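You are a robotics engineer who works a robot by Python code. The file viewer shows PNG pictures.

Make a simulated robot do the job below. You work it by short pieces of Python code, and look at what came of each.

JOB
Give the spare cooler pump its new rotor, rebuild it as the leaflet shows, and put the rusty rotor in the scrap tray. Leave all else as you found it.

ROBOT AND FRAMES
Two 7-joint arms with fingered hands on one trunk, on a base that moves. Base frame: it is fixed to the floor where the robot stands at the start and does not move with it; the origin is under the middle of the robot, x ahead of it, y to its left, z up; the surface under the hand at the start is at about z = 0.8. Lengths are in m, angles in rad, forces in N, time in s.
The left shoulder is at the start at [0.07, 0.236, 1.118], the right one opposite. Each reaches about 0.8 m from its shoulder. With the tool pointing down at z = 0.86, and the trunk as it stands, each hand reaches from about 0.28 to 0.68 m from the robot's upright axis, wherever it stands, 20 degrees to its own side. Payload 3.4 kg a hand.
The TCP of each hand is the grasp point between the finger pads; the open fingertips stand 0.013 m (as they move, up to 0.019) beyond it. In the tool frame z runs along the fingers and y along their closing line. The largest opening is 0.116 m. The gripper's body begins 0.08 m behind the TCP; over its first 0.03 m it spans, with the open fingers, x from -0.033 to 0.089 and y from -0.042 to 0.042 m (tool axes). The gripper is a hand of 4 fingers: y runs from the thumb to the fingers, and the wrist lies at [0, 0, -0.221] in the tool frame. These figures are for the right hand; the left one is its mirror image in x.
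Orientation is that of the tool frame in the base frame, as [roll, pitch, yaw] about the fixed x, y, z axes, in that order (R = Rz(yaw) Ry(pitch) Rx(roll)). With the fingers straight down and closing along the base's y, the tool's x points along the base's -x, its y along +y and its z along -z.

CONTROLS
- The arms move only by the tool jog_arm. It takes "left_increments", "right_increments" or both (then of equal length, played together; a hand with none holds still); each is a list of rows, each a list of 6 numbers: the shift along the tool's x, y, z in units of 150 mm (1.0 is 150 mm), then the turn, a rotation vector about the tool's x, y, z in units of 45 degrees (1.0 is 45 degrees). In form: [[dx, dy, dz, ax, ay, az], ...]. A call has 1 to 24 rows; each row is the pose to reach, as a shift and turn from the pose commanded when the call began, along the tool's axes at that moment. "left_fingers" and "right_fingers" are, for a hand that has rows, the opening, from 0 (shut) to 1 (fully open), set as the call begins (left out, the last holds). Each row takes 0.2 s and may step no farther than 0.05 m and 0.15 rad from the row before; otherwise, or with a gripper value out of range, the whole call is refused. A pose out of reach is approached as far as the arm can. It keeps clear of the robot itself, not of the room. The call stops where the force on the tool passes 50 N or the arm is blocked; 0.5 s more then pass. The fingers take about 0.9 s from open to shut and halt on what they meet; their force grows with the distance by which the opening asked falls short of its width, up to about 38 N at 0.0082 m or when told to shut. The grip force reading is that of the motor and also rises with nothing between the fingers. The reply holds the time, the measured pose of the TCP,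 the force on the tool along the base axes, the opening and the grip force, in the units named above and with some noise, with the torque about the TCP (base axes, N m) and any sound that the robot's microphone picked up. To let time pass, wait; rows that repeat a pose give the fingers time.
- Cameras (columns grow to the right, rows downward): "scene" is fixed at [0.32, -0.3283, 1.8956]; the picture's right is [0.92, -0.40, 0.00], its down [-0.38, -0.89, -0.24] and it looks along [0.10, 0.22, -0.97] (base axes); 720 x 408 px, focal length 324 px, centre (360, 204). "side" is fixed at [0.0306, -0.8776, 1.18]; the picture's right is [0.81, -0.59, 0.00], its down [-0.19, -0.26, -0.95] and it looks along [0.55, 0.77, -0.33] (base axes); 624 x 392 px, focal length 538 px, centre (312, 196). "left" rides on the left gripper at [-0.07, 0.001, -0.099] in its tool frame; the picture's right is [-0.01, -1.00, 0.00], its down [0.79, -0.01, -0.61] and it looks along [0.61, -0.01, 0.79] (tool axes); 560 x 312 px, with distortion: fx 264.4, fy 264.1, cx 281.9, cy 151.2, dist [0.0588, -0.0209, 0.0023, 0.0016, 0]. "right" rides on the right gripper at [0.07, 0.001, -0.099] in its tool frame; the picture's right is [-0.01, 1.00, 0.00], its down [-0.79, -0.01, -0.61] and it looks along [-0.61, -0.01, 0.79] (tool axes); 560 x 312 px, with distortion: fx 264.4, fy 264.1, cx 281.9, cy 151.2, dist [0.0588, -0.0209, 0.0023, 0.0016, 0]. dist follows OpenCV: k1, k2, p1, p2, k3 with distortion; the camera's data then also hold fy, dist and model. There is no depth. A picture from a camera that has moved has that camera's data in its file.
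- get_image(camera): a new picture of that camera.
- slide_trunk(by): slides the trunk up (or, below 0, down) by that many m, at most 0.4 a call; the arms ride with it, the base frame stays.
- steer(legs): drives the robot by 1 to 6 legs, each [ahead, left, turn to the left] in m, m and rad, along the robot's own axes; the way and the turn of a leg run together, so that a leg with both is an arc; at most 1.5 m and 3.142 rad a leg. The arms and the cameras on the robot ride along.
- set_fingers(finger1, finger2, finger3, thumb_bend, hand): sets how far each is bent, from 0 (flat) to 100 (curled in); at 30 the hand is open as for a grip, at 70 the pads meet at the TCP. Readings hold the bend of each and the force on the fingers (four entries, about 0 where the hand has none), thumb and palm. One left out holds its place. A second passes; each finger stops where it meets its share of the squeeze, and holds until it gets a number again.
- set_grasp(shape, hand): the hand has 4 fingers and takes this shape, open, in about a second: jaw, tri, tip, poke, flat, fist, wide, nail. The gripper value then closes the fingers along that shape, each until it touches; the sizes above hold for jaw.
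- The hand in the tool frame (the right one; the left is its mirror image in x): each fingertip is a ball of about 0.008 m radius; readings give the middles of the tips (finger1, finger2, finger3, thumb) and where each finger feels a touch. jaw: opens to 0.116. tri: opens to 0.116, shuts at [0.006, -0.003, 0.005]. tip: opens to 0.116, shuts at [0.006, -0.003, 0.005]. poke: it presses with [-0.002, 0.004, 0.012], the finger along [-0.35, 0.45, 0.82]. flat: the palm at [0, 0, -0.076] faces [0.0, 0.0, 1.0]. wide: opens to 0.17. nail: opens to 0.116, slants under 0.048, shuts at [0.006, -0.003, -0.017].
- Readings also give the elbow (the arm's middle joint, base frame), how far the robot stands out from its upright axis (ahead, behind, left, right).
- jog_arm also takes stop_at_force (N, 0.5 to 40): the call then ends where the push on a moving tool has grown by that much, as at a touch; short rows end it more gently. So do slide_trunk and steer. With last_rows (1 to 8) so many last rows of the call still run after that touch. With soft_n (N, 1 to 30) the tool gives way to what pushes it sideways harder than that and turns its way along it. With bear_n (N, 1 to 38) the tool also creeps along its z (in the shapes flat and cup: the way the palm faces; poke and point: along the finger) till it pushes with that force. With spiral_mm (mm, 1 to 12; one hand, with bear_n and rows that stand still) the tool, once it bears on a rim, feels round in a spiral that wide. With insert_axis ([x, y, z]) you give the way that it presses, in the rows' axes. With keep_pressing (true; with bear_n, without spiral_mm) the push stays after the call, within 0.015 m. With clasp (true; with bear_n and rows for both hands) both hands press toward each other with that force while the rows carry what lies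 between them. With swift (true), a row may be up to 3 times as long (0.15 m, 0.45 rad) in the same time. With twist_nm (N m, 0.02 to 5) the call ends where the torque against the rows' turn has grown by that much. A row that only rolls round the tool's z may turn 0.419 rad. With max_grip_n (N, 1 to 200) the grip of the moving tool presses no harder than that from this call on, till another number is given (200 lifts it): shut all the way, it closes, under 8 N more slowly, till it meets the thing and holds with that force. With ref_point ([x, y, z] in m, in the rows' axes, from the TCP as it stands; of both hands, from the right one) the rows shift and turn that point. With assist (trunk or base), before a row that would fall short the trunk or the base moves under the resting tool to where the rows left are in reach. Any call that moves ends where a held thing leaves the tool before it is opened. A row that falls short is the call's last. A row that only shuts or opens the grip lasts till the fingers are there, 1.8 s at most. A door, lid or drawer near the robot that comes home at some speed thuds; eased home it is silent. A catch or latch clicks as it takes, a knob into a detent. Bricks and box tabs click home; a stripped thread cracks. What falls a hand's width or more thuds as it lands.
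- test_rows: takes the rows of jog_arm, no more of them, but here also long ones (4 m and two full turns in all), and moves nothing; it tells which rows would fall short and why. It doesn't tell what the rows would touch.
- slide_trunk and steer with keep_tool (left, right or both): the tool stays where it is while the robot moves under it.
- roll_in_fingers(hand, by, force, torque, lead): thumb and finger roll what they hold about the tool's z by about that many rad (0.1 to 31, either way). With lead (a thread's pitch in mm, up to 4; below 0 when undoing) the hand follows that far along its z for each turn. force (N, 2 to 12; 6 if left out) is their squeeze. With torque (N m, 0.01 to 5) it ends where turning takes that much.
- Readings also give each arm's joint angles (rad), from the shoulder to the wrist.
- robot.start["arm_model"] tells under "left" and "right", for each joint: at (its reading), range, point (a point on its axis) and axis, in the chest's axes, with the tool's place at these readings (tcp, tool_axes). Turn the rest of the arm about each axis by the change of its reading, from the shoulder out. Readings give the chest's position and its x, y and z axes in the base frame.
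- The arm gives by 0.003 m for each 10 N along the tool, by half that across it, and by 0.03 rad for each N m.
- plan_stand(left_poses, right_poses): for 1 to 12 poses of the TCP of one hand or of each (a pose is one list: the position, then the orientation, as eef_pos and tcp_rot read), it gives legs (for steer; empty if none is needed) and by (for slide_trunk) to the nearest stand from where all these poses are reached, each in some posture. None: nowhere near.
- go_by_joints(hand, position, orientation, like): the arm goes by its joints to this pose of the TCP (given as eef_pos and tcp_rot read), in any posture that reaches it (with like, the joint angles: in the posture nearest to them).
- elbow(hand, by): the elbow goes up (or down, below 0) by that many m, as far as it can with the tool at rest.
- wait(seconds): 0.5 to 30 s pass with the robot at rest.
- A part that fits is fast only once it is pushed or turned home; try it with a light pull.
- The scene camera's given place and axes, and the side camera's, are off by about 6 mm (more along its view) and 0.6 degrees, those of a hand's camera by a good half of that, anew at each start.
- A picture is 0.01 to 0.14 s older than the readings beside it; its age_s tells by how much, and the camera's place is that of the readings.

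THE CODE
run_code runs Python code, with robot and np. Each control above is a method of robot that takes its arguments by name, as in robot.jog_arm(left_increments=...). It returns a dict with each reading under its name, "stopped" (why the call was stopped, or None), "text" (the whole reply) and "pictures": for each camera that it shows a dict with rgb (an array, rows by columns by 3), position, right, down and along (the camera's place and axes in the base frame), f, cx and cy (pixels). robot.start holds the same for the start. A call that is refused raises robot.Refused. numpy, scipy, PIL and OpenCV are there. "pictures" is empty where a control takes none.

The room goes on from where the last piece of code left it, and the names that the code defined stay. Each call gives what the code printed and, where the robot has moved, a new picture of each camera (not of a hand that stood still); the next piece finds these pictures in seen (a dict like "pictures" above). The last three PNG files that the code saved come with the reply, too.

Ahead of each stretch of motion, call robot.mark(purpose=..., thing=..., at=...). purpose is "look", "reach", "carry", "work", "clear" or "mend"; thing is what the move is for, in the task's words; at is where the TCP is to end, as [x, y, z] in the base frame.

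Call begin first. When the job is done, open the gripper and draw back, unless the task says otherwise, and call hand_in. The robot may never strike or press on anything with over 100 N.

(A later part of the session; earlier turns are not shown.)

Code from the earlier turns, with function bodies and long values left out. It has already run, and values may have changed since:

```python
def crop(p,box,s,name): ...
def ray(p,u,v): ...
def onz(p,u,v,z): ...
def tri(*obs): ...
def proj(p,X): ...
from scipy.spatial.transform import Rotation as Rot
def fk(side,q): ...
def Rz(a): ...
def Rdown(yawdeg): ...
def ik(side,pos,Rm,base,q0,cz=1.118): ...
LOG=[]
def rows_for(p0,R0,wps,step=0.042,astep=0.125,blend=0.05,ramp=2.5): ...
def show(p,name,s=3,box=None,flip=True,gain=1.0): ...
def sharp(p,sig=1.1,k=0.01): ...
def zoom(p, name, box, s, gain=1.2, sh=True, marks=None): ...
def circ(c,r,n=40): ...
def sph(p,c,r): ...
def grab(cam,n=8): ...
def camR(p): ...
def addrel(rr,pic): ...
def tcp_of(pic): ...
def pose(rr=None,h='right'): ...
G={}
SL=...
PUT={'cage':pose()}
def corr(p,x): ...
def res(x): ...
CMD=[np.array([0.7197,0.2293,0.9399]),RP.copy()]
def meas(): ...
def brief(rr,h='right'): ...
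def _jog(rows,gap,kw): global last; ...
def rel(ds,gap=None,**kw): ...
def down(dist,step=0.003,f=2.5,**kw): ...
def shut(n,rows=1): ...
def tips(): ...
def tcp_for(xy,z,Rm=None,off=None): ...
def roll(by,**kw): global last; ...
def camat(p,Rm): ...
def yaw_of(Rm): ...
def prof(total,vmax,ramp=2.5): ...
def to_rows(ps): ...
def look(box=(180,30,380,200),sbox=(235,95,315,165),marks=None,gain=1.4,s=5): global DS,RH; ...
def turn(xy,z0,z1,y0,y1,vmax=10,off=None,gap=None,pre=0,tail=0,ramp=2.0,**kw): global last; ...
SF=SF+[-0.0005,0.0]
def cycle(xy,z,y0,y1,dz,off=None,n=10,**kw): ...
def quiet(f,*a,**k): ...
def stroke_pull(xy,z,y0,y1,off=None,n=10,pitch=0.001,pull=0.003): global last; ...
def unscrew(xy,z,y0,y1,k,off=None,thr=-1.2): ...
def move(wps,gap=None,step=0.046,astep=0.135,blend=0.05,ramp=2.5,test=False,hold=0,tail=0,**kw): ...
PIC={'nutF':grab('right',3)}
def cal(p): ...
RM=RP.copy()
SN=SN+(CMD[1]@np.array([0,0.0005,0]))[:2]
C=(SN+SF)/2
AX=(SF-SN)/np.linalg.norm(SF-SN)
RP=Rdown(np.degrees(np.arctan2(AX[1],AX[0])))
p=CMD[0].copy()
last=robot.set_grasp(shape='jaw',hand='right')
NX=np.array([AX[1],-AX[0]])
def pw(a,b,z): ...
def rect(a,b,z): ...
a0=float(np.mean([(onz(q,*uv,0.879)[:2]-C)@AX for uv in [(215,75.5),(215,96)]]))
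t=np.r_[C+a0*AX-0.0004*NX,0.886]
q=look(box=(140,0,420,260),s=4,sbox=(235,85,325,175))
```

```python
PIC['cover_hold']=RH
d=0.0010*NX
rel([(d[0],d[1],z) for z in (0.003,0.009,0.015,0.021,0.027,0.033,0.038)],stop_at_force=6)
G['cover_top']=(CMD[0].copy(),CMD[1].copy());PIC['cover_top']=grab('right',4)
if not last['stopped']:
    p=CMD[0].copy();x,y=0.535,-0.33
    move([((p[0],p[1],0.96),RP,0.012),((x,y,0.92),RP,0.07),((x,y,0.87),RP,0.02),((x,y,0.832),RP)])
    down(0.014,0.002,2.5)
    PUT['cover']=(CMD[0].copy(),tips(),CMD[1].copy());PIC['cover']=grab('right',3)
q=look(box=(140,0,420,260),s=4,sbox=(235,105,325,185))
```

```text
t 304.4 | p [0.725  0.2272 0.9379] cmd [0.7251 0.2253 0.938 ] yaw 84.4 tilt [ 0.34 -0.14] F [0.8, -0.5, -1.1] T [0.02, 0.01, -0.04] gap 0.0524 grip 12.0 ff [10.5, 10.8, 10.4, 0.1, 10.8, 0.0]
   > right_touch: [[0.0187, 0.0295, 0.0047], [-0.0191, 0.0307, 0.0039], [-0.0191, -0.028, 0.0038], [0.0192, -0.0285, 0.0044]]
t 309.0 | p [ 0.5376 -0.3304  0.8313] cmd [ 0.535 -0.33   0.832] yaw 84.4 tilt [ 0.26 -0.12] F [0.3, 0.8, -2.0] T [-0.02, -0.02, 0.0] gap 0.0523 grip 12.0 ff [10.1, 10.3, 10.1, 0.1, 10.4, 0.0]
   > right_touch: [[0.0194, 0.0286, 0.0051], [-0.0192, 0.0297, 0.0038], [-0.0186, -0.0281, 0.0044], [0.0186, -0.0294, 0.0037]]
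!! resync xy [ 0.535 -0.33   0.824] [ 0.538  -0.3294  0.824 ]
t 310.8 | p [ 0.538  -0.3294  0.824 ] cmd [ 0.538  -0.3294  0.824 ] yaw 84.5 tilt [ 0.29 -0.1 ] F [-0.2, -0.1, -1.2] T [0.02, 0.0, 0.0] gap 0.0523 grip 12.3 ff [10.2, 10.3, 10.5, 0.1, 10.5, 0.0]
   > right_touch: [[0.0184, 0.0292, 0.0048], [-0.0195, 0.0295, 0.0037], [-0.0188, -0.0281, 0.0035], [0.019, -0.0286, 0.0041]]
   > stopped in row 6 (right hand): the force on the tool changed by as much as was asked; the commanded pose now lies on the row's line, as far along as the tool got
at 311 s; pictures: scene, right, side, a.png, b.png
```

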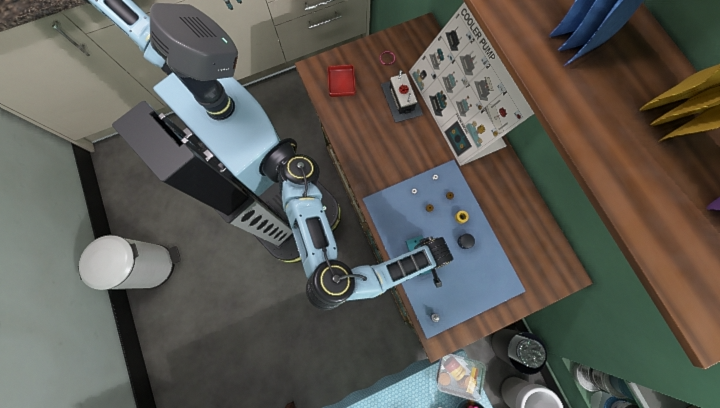

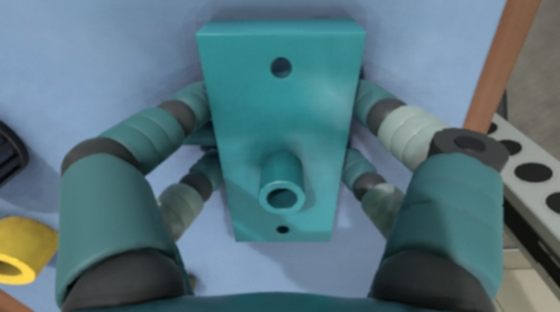

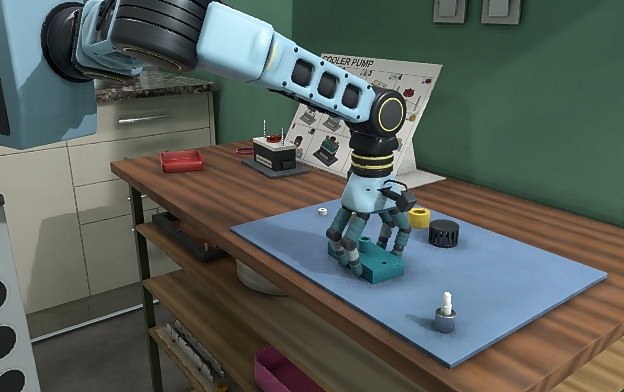

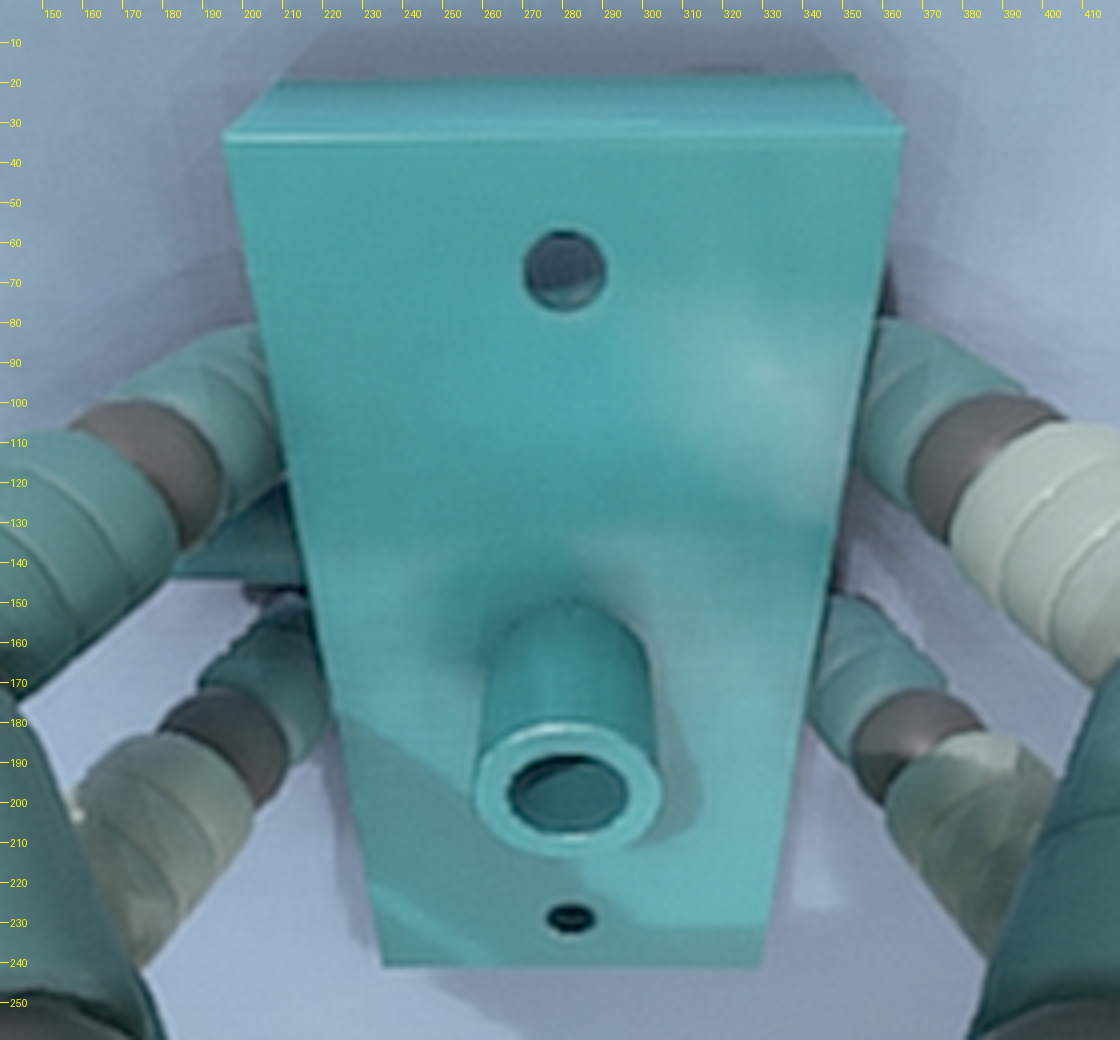

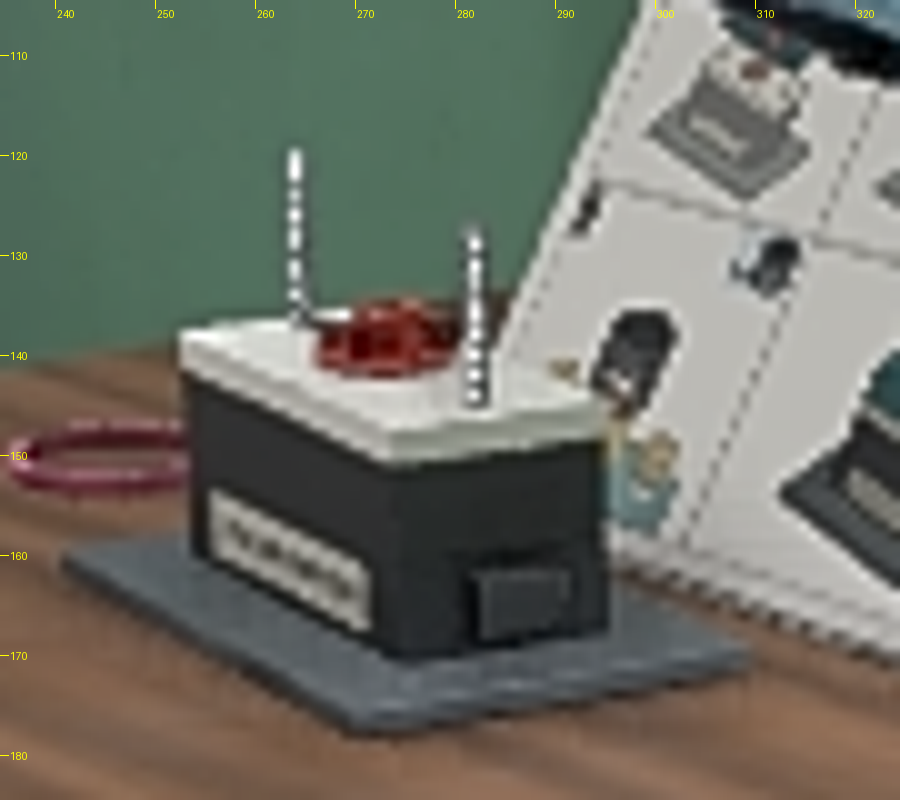

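```python
CMD[0][:2]=[0.535,-0.33];PUT['cover']=(CMD[0].copy(),)+PUT['cover'][1:]
def _jog(rows,gap,kw):
    global last
    a={'right_increments':rows}
    if gap is not None: a['right_fingers']=float(np.clip(gap/0.116,0,1))
    last=robot.jog_arm(**a,**kw);LOG.append(last['text'])
    p0,R0=CMD;e=np.array(rows[-1])
    CMD[0]=p0+R0@e[:3]*0.15;CMD[1]=R0@Rot.from_rotvec(e[3:]*np.pi/4).as_matrix()
    if last['stopped'] or 'bear_n' in kw:
        m=meas()[0];CMD[0][2]=m[2]+0.0005
        if np.linalg.norm(m[:2]-CMD[0][:2])>0.007: print('!! resync xy',CMD[0],m);CMD[0]=m
    brief(last);return last
C=C+0.0005*NX
p=CMD[0].copy();t=np.r_[C,0.935]
robot.mark(purpose='reach',thing='impeller',at=t.tolist())
move([((p[0],p[1],0.90),RP,0.045),((t[0]-0.03,t[1]-0.10,0.96),RP,0.05),(t,RP)],gap=0.074,hold=2)
q=look(box=(190,0,370,200),s=6,marks=[rect(0.06,0.029,0.868),circ(np.r_[SF,0.912],0.0025),circ(np.r_[SN,0.912],0.0025),circ(np.r_[C,0.872],0.018)],sbox=(235,95,325,175))
PIC['imp_above']=q
```

```text
t 316.8 | p [0.7263 0.2377 0.9347] cmd [0.7262 0.2373 0.935 ] yaw 84.5 tilt [ 0.35 -0.23] F [-0.3, 0.5, -0.1] T [0.01, 0.0, -0.03] gap 0.0739 grip 0.0 ff [0.1, 0.0, 0.1, 0.1, 0.0, 0.1]
at 317 s; pictures: scene, right, side, a.png, b.png
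```

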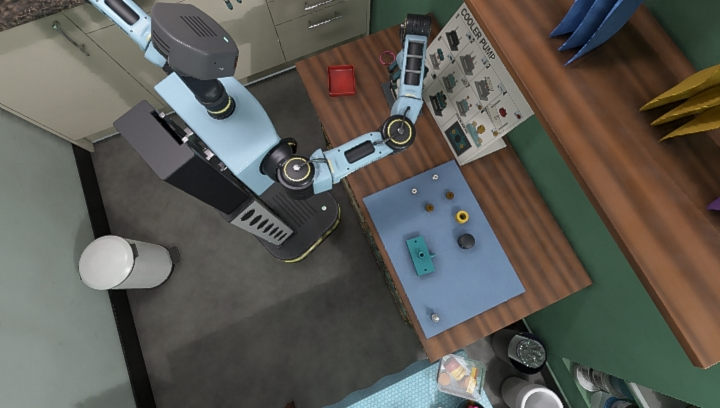

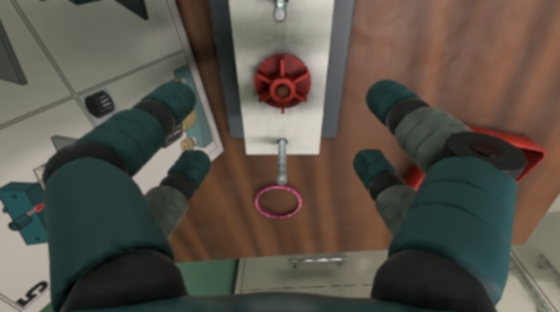

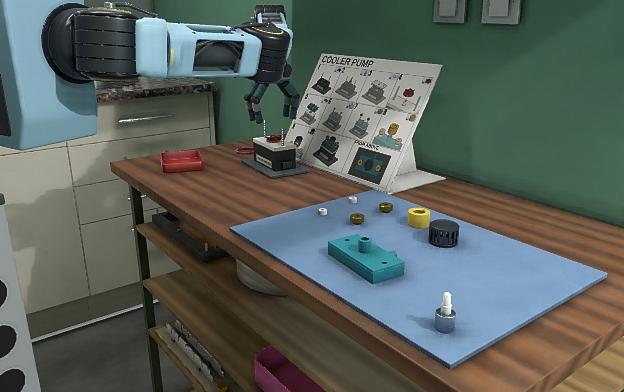

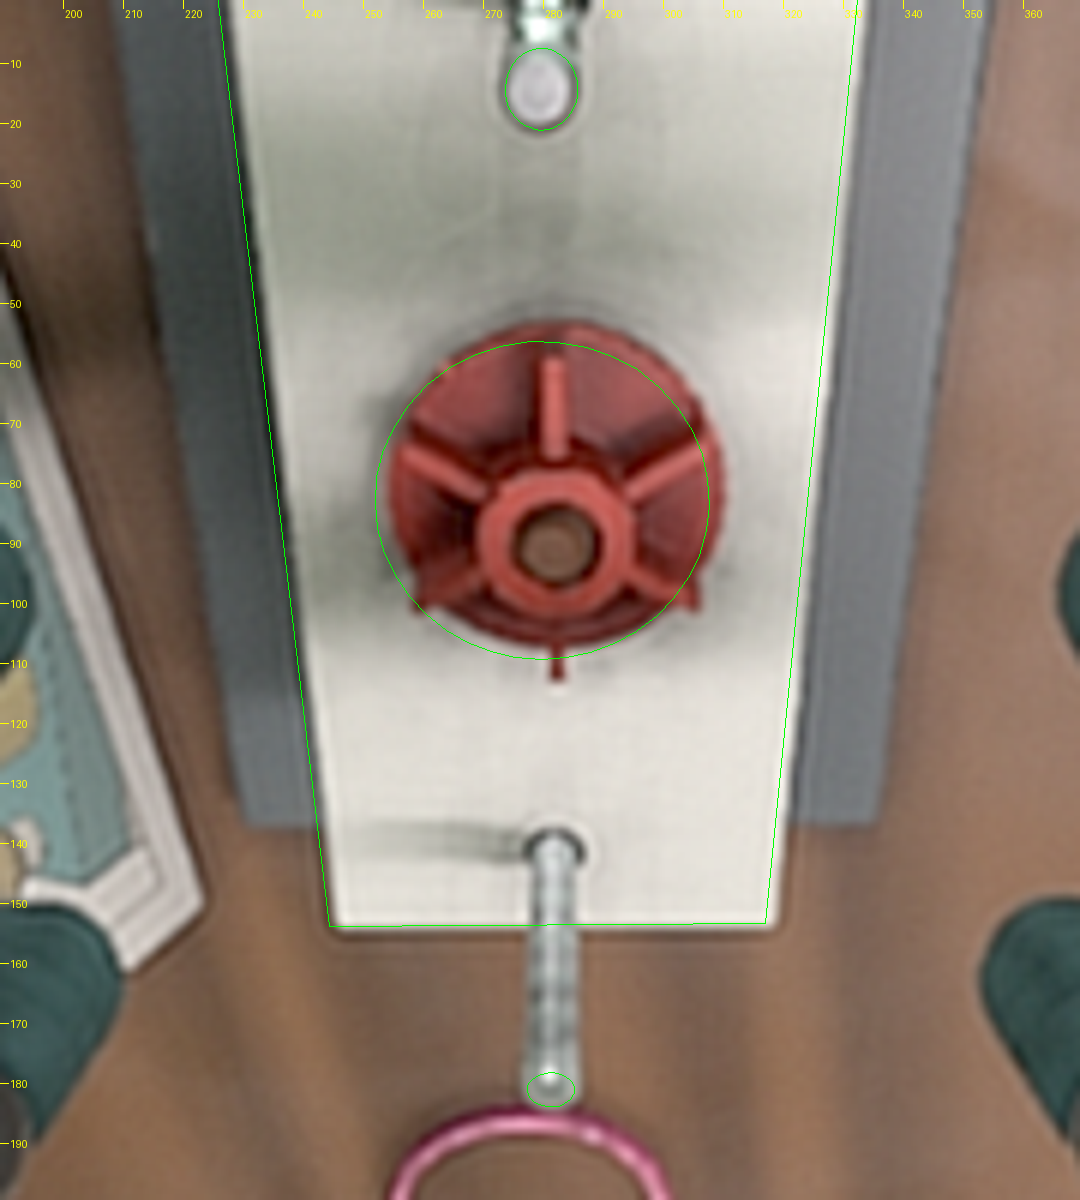

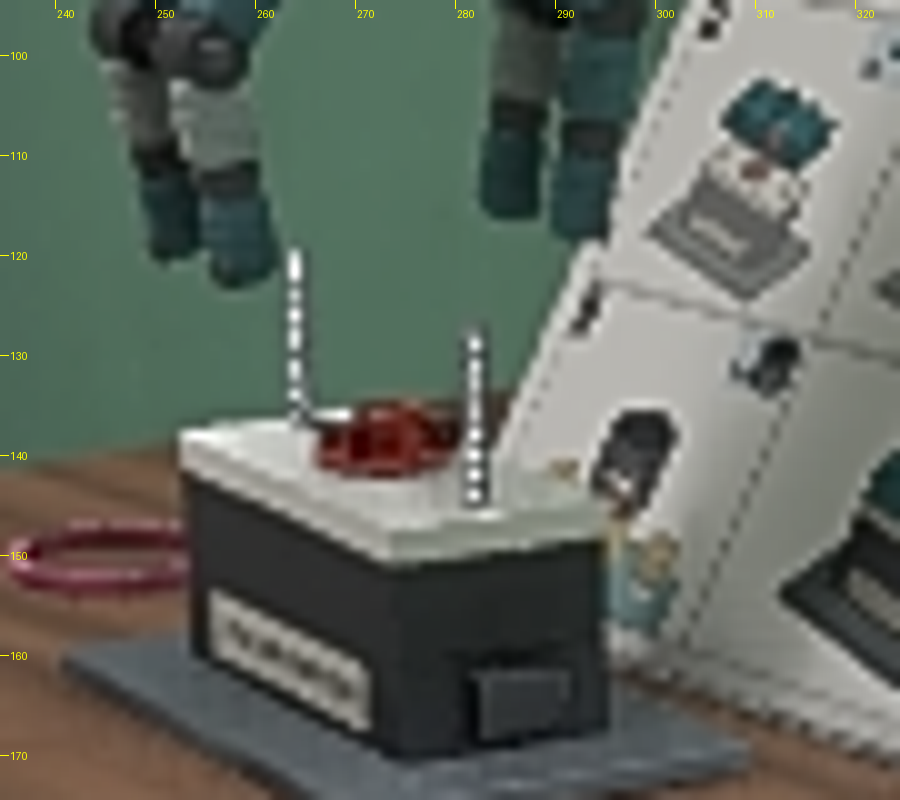

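```python
YP=yaw_of(RP);RI=Rdown(YP-30)
CI=C-0.001*NX-0.0005*AX
robot.mark(purpose='reach',thing='impeller',at=[*CI,0.885])
move([((*CI,0.897),RI)],gap=0.044,step=0.012,astep=0.12,ramp=2)
q=look(box=(190,30,370,200),s=6,marks=[circ(np.r_[CI,0.871],0.018),circ(np.r_[CI,0.882],0.008),circ(np.r_[SF,0.868],0.0035),circ(np.r_[SN,0.868],0.0035)],sbox=(235,95,325,175))
```

```text
t 318.5 | p [0.7253 0.237  0.8962] cmd [0.7252 0.2369 0.897 ] yaw 54.4 tilt [ 0.11 -0.53] F [-0.1, -0.3, -0.6] T [-0.01, 0.0, 0.02] gap 0.0436 grip 0.1 ff [0.0, 0.0, 0.0, 0.0, 0.1, 0.1]
at 319 s; pictures: scene, right, side, a.png, b.png
```

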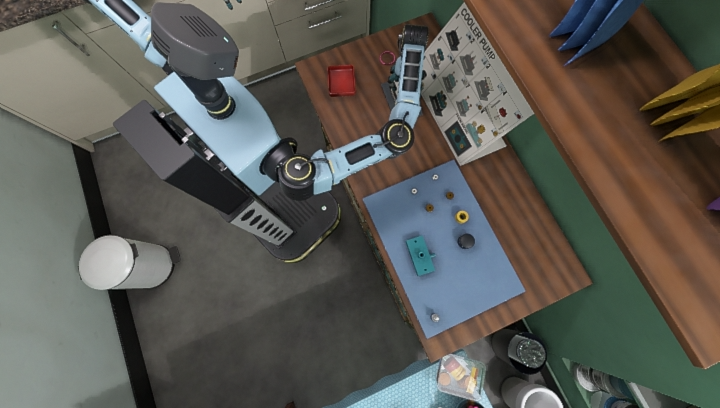

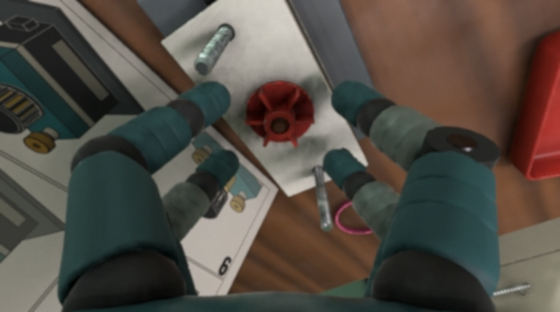

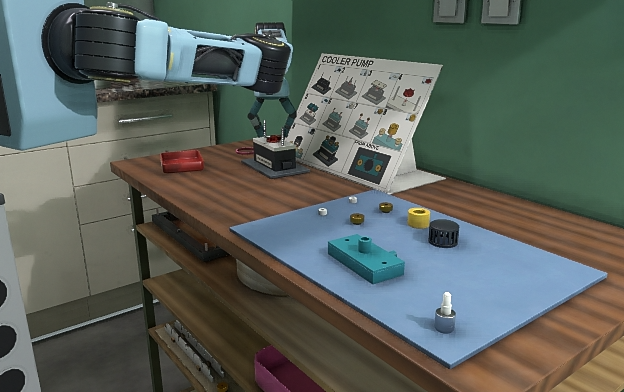

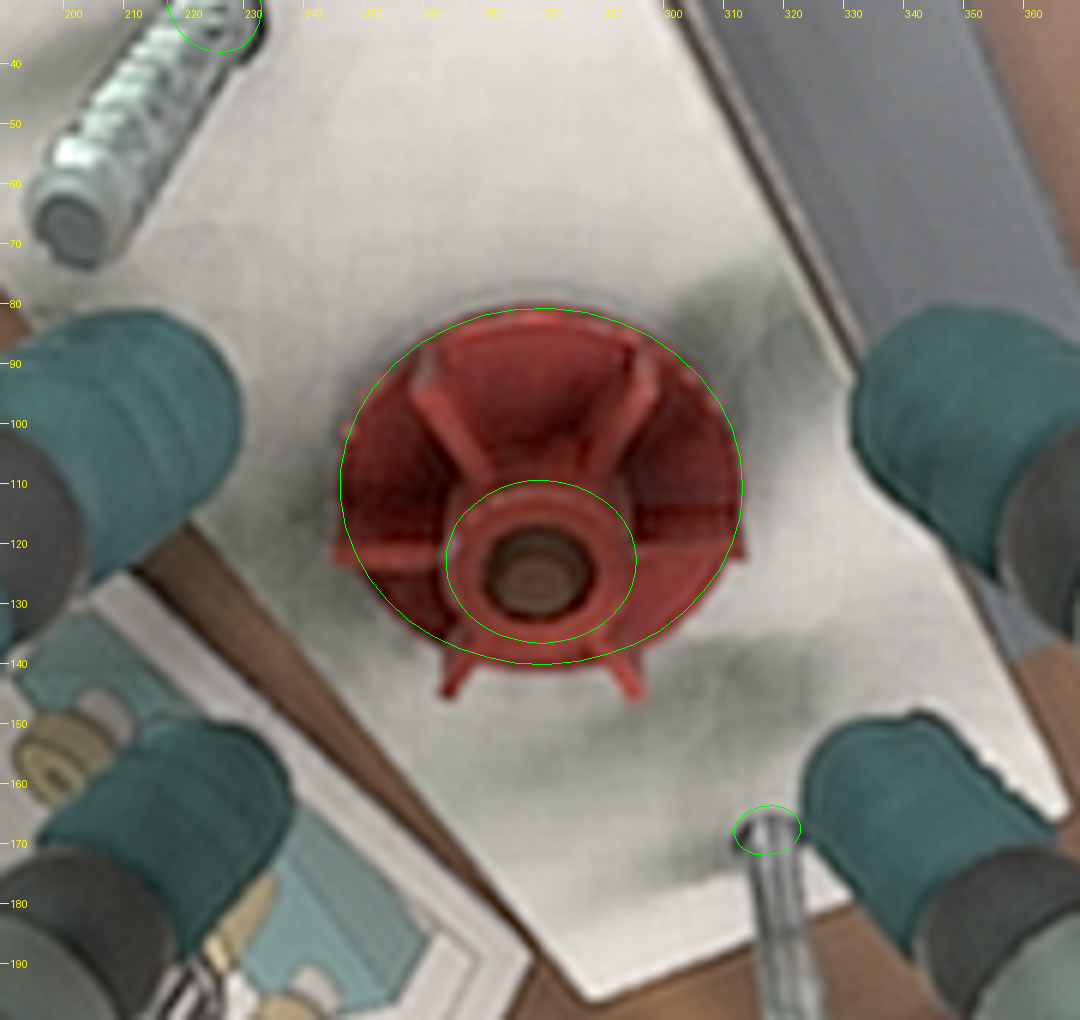

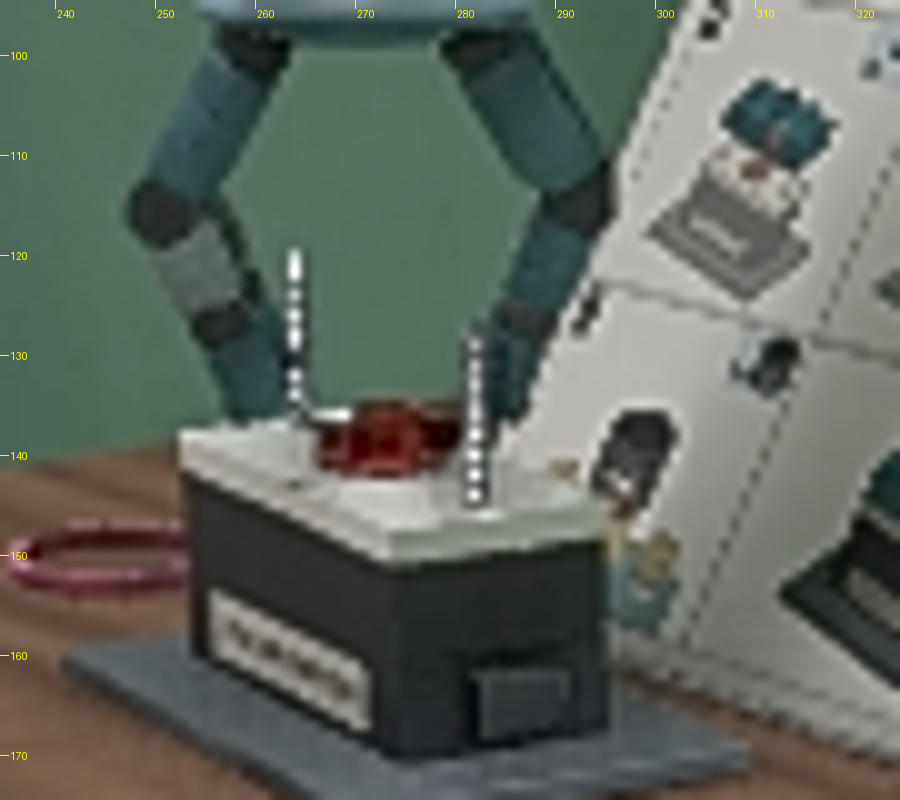

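```python
move([((*CI,0.8842),RI)],step=0.006,ramp=1.5,stop_at_force=3)
robot.mark(purpose='work',thing='impeller',at=[*CI,0.90])
shut(16,2);print(tips())
G['imp']=(CMD[0].copy(),tips(),grab('right',3),CMD[1].copy())
rel([(0,0,z) for z in (0.002,0.004,0.006,0.008)],stop_at_force=12);print(tips())
q=look(box=(190,50,370,200),s=6,sbox=(235,95,325,185))
```

```text
t 319.9 | p [0.725  0.2373 0.8832] cmd [0.7252 0.2369 0.8842] yaw 54.4 tilt [ 0.13 -0.5 ] F [-1.1, 0.1, -0.9] T [0.02, 0.0, 0.01] gap 0.044 grip 0.0 ff [0.1, 0.1, 0.0, 0.0, 0.0, 0.1]
t 321.9 | p [0.7251 0.2374 0.8832] cmd [0.7252 0.2369 0.8842] yaw 54.5 tilt [ 0.13 -0.49] F [0.7, 1.0, -0.2] T [0.0, -0.04, 0.0] gap 0.0115 grip 11.9 ff [11.7, 12.2, 9.7, 0.0, 9.7, 0.0]
   > right_mean force: [0.26, 0.01, 0.02]
   > right_touch: [[0.0145, 0.0123, 0.01], [-0.0138, 0.0099, 0.0128], [-0.0141, -0.0116, 0.0117], [0.0165, -0.0072, 0.0085]]
[[ 0.0194  0.011   0.0023]
 [-0.0188  0.01    0.003 ]
 [-0.0191 -0.0097  0.0034]
 [ 0.0196 -0.0098  0.0032]]
t 323.1 | p [0.726  0.2376 0.8912] cmd [0.7252 0.2369 0.8922] yaw 54.5 tilt [ 0.14 -0.56] F [0.5, 0.1, 0.5] T [-0.02, 0.0, 0.01] gap 0.0116 grip 12.6 ff [12.9, 13.2, 10.3, 0.0, 10.8, 0.1]
   > right_touch: [[0.0141, 0.0116, 0.0098], [-0.0147, 0.01, 0.0118], [-0.0142, -0.0106, 0.0122], [0.0156, -0.0077, 0.0092]]
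[[ 0.0194  0.011   0.0023]
 [-0.0188  0.01    0.003 ]
 [-0.0191 -0.0097  0.0034]
 [ 0.0205 -0.0092  0.0033]]
at 323 s; pictures: scene, right, side, a.png, b.png
```

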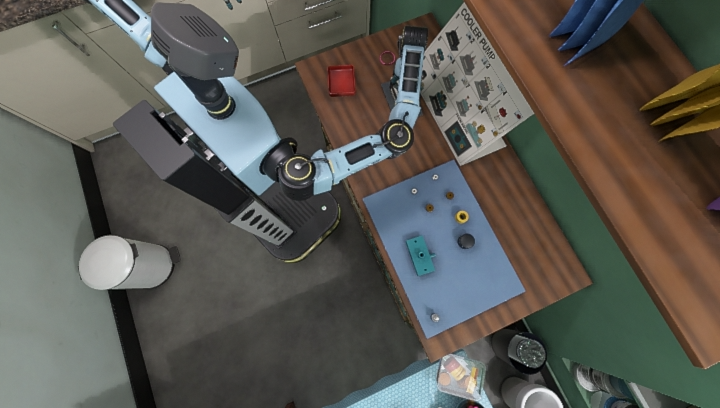

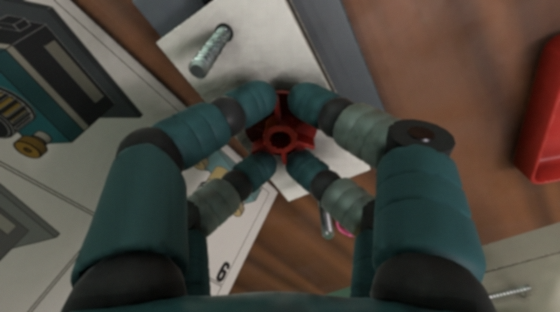

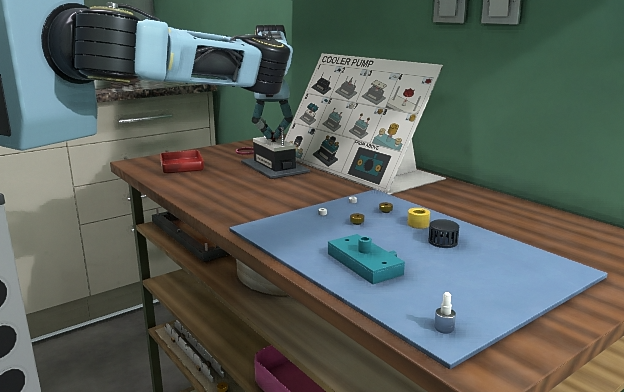

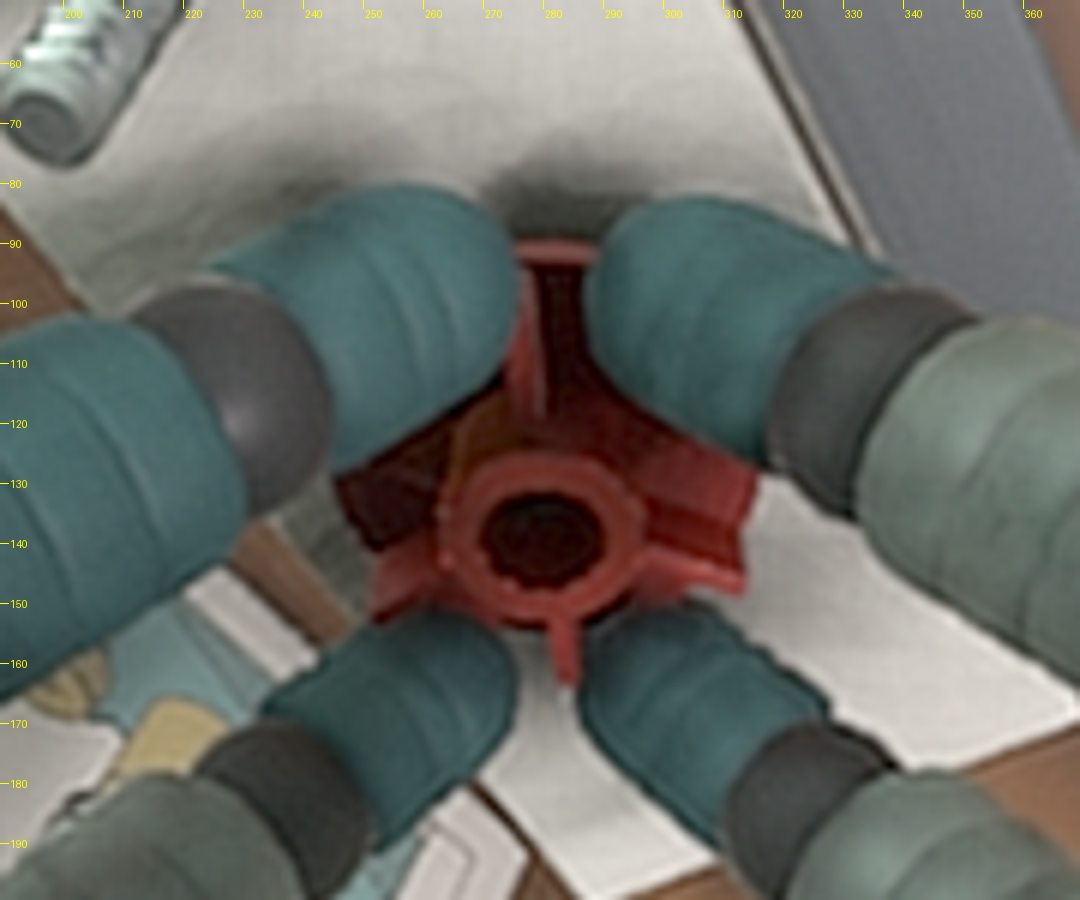

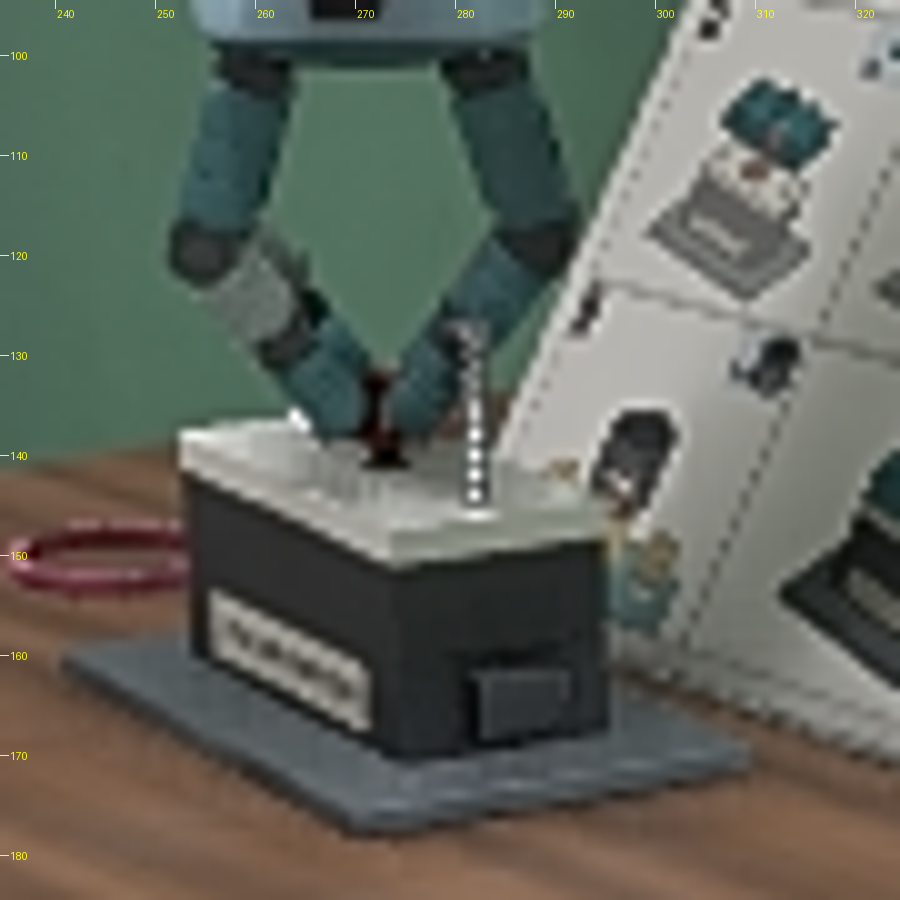

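```python
PIC['imp_hold']=RH
x,y=0.638,-0.272
robot.mark(purpose='carry',thing='impeller',at=[x,y,0.822])
rel([(0,0,z) for z in (0.004,0.010,0.018)],stop_at_force=6)
PIC['imp_up']=grab('right',4);zoom(PIC['imp_up'],'c.png',(190,50,370,200),5)
if not last['stopped']:
    p=CMD[0].copy()
    move([((p[0],p[1],0.965),RI,0.015),((x,y,0.91),RI,0.06),((x,y,0.828),RI)],step=0.044)
    down(0.012,0.002,2.0)
    PUT['imp']=(CMD[0].copy(),tips(),CMD[1].copy());PIC['imp']=grab('right',3)
q=look(box=(190,50,370,200),s=5,sbox=(235,105,325,185))
```

```text
t 324.5 | p [0.7256 0.238  0.9094] cmd [0.7252 0.2369 0.9102] yaw 54.5 tilt [ 0.17 -0.52] F [-0.9, -0.2, 1.0] T [-0.02, 0.0, 0.05] gap 0.0115 grip 12.9 ff [13.4, 13.7, 10.4, 0.1, 11.1, 0.0]
   > right_touch: [[0.0138, 0.0121, 0.0104], [-0.0135, 0.0094, 0.0126], [-0.0139, -0.0107, 0.0123], [0.016, -0.0076, 0.0098]]
t 328.8 | p [ 0.6409 -0.2719  0.8282] cmd [ 0.638 -0.272  0.828] yaw 54.5 tilt [ 0.02 -0.41] F [0.0, -1.3, 0.8] T [0.01, -0.05, 0.01] gap 0.0106 grip 16.2 ff [17.5, 20.0, 13.7, 0.1, 17.3, 0.0]
   > right_touch: [[0.0143, 0.0125, 0.0114], [-0.0148, 0.0085, 0.0118], [-0.0141, -0.0105, 0.0123], [0.0168, -0.0063, 0.0087]]
t 330.3 | p [ 0.64   -0.2712  0.8222] cmd [ 0.638  -0.272   0.8227] yaw 54.6 tilt [ 0.04 -0.41] F [1.4, 0.4, -0.4] T [0.0, 0.02, 0.01] gap 0.0107 grip 15.8 ff [17.6, 20.5, 13.9, 0.0, 17.5, 0.1]
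   > right_touch: [[0.0139, 0.0117, 0.0108], [-0.0157, 0.0093, 0.0114], [-0.0143, -0.009, 0.0125], [0.0171, -0.0057, 0.0091]]
   > stopped in row 5 (right hand): the force on the tool changed by as much as was asked; the commanded pose now lies on the row's line, as far along as the tool got
at 330 s; pictures: scene, right, side, c.png, a.png, b.png
```

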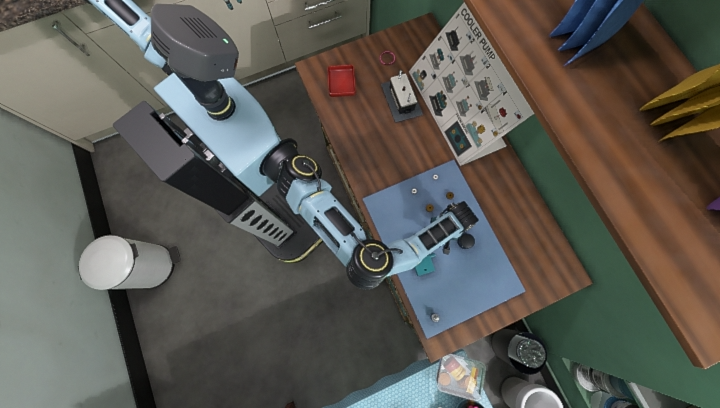

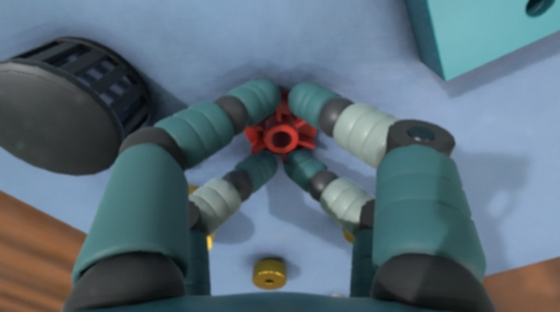

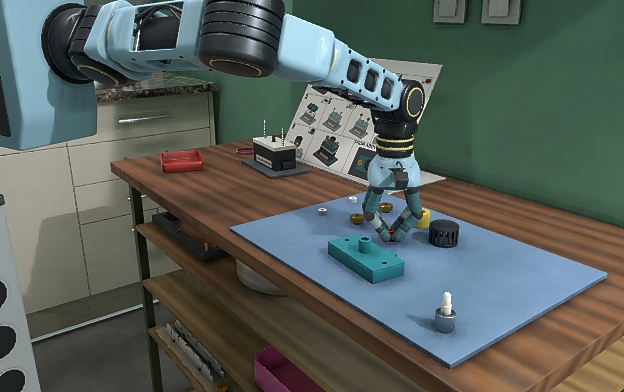

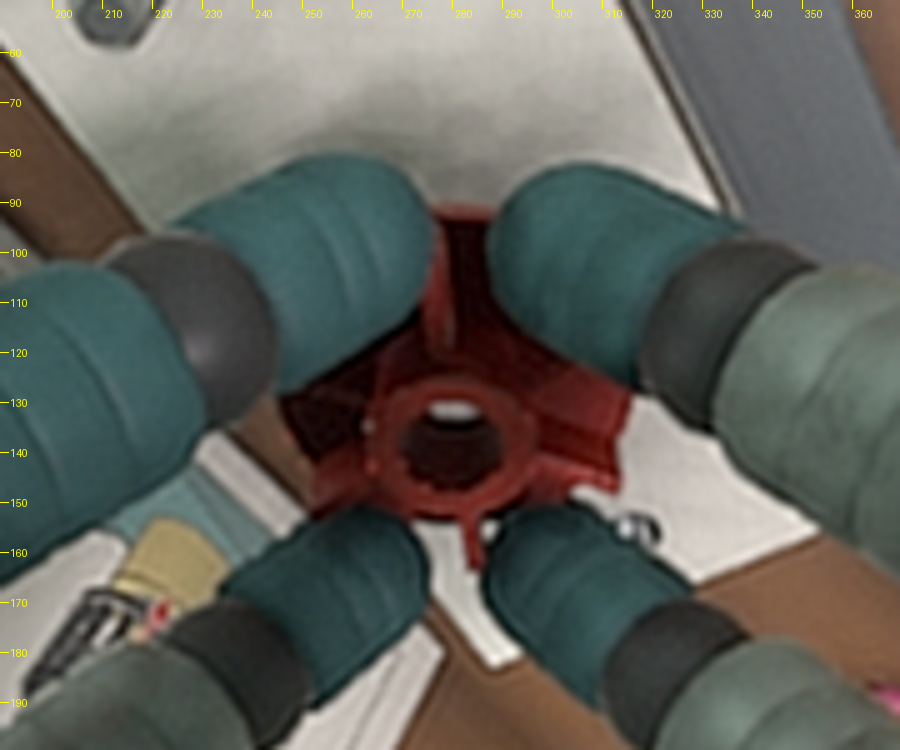

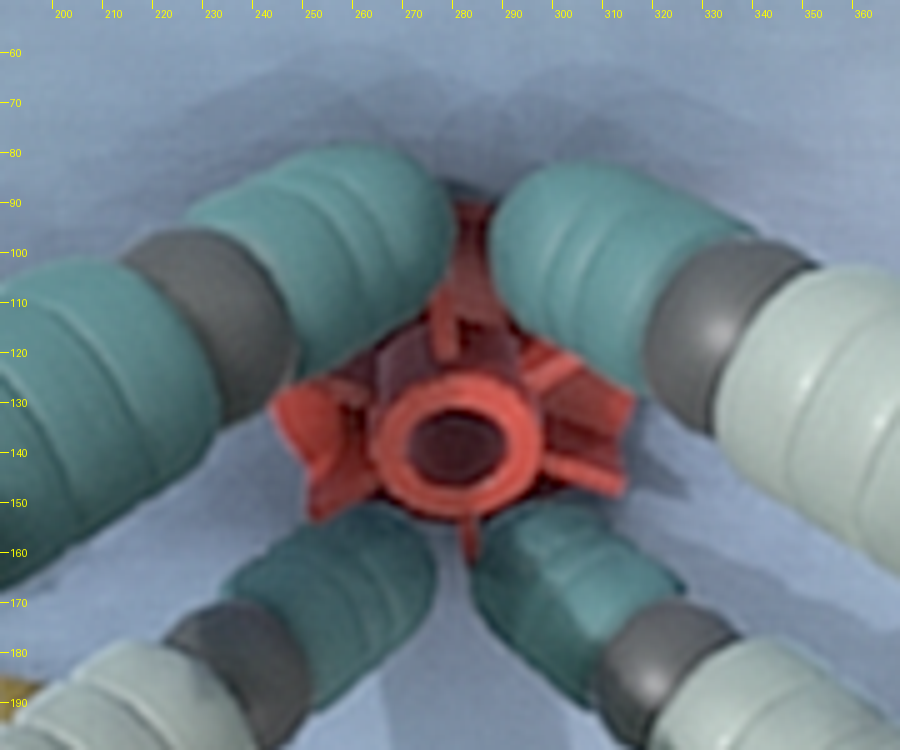

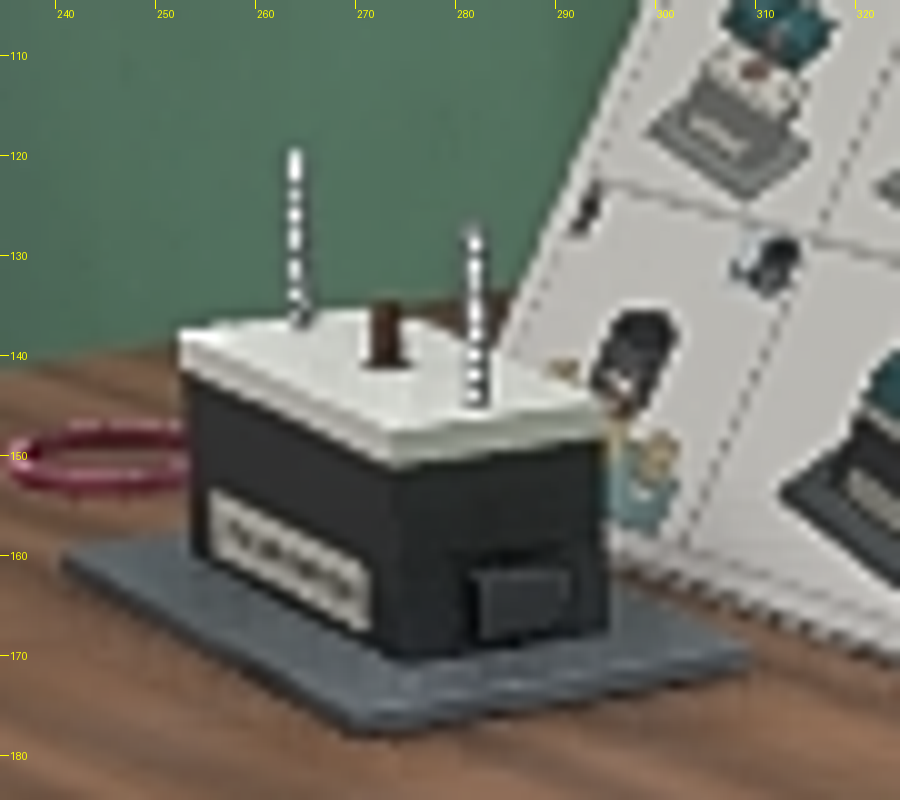

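```python
p=CMD[0].copy();t=np.r_[CI,0.93]
robot.mark(purpose='reach',thing='cream plate',at=t.tolist())
move([((p[0],p[1],0.89),RI,0.04),((t[0]-0.01,t[1]-0.11,0.965),RP,0.05),(t,RP)],gap=0.05,hold=2)
q=look(box=(190,0,370,200),s=6,marks=[rect(0.06,0.029,0.868),circ(np.r_[SF,0.912],0.0025),circ(np.r_[SN,0.912],0.0025),circ(np.r_[CI,0.883],0.004)],sbox=(300,170,470,290))
PIC['plate_above']=q
```

```text
t 335.6 | p [0.7266 0.2366 0.9274] cmd [0.7252 0.2369 0.93  ] yaw 84.3 tilt [ 0.11 -0.23] F [0.5, -0.2, 0.5] T [0.02, -0.01, -0.06] gap 0.0502 grip 0.0 ff [0.0, 0.0, 0.0, 0.1, 0.0, 0.1]
at 336 s; pictures: scene, right, side, a.png, b.png
```

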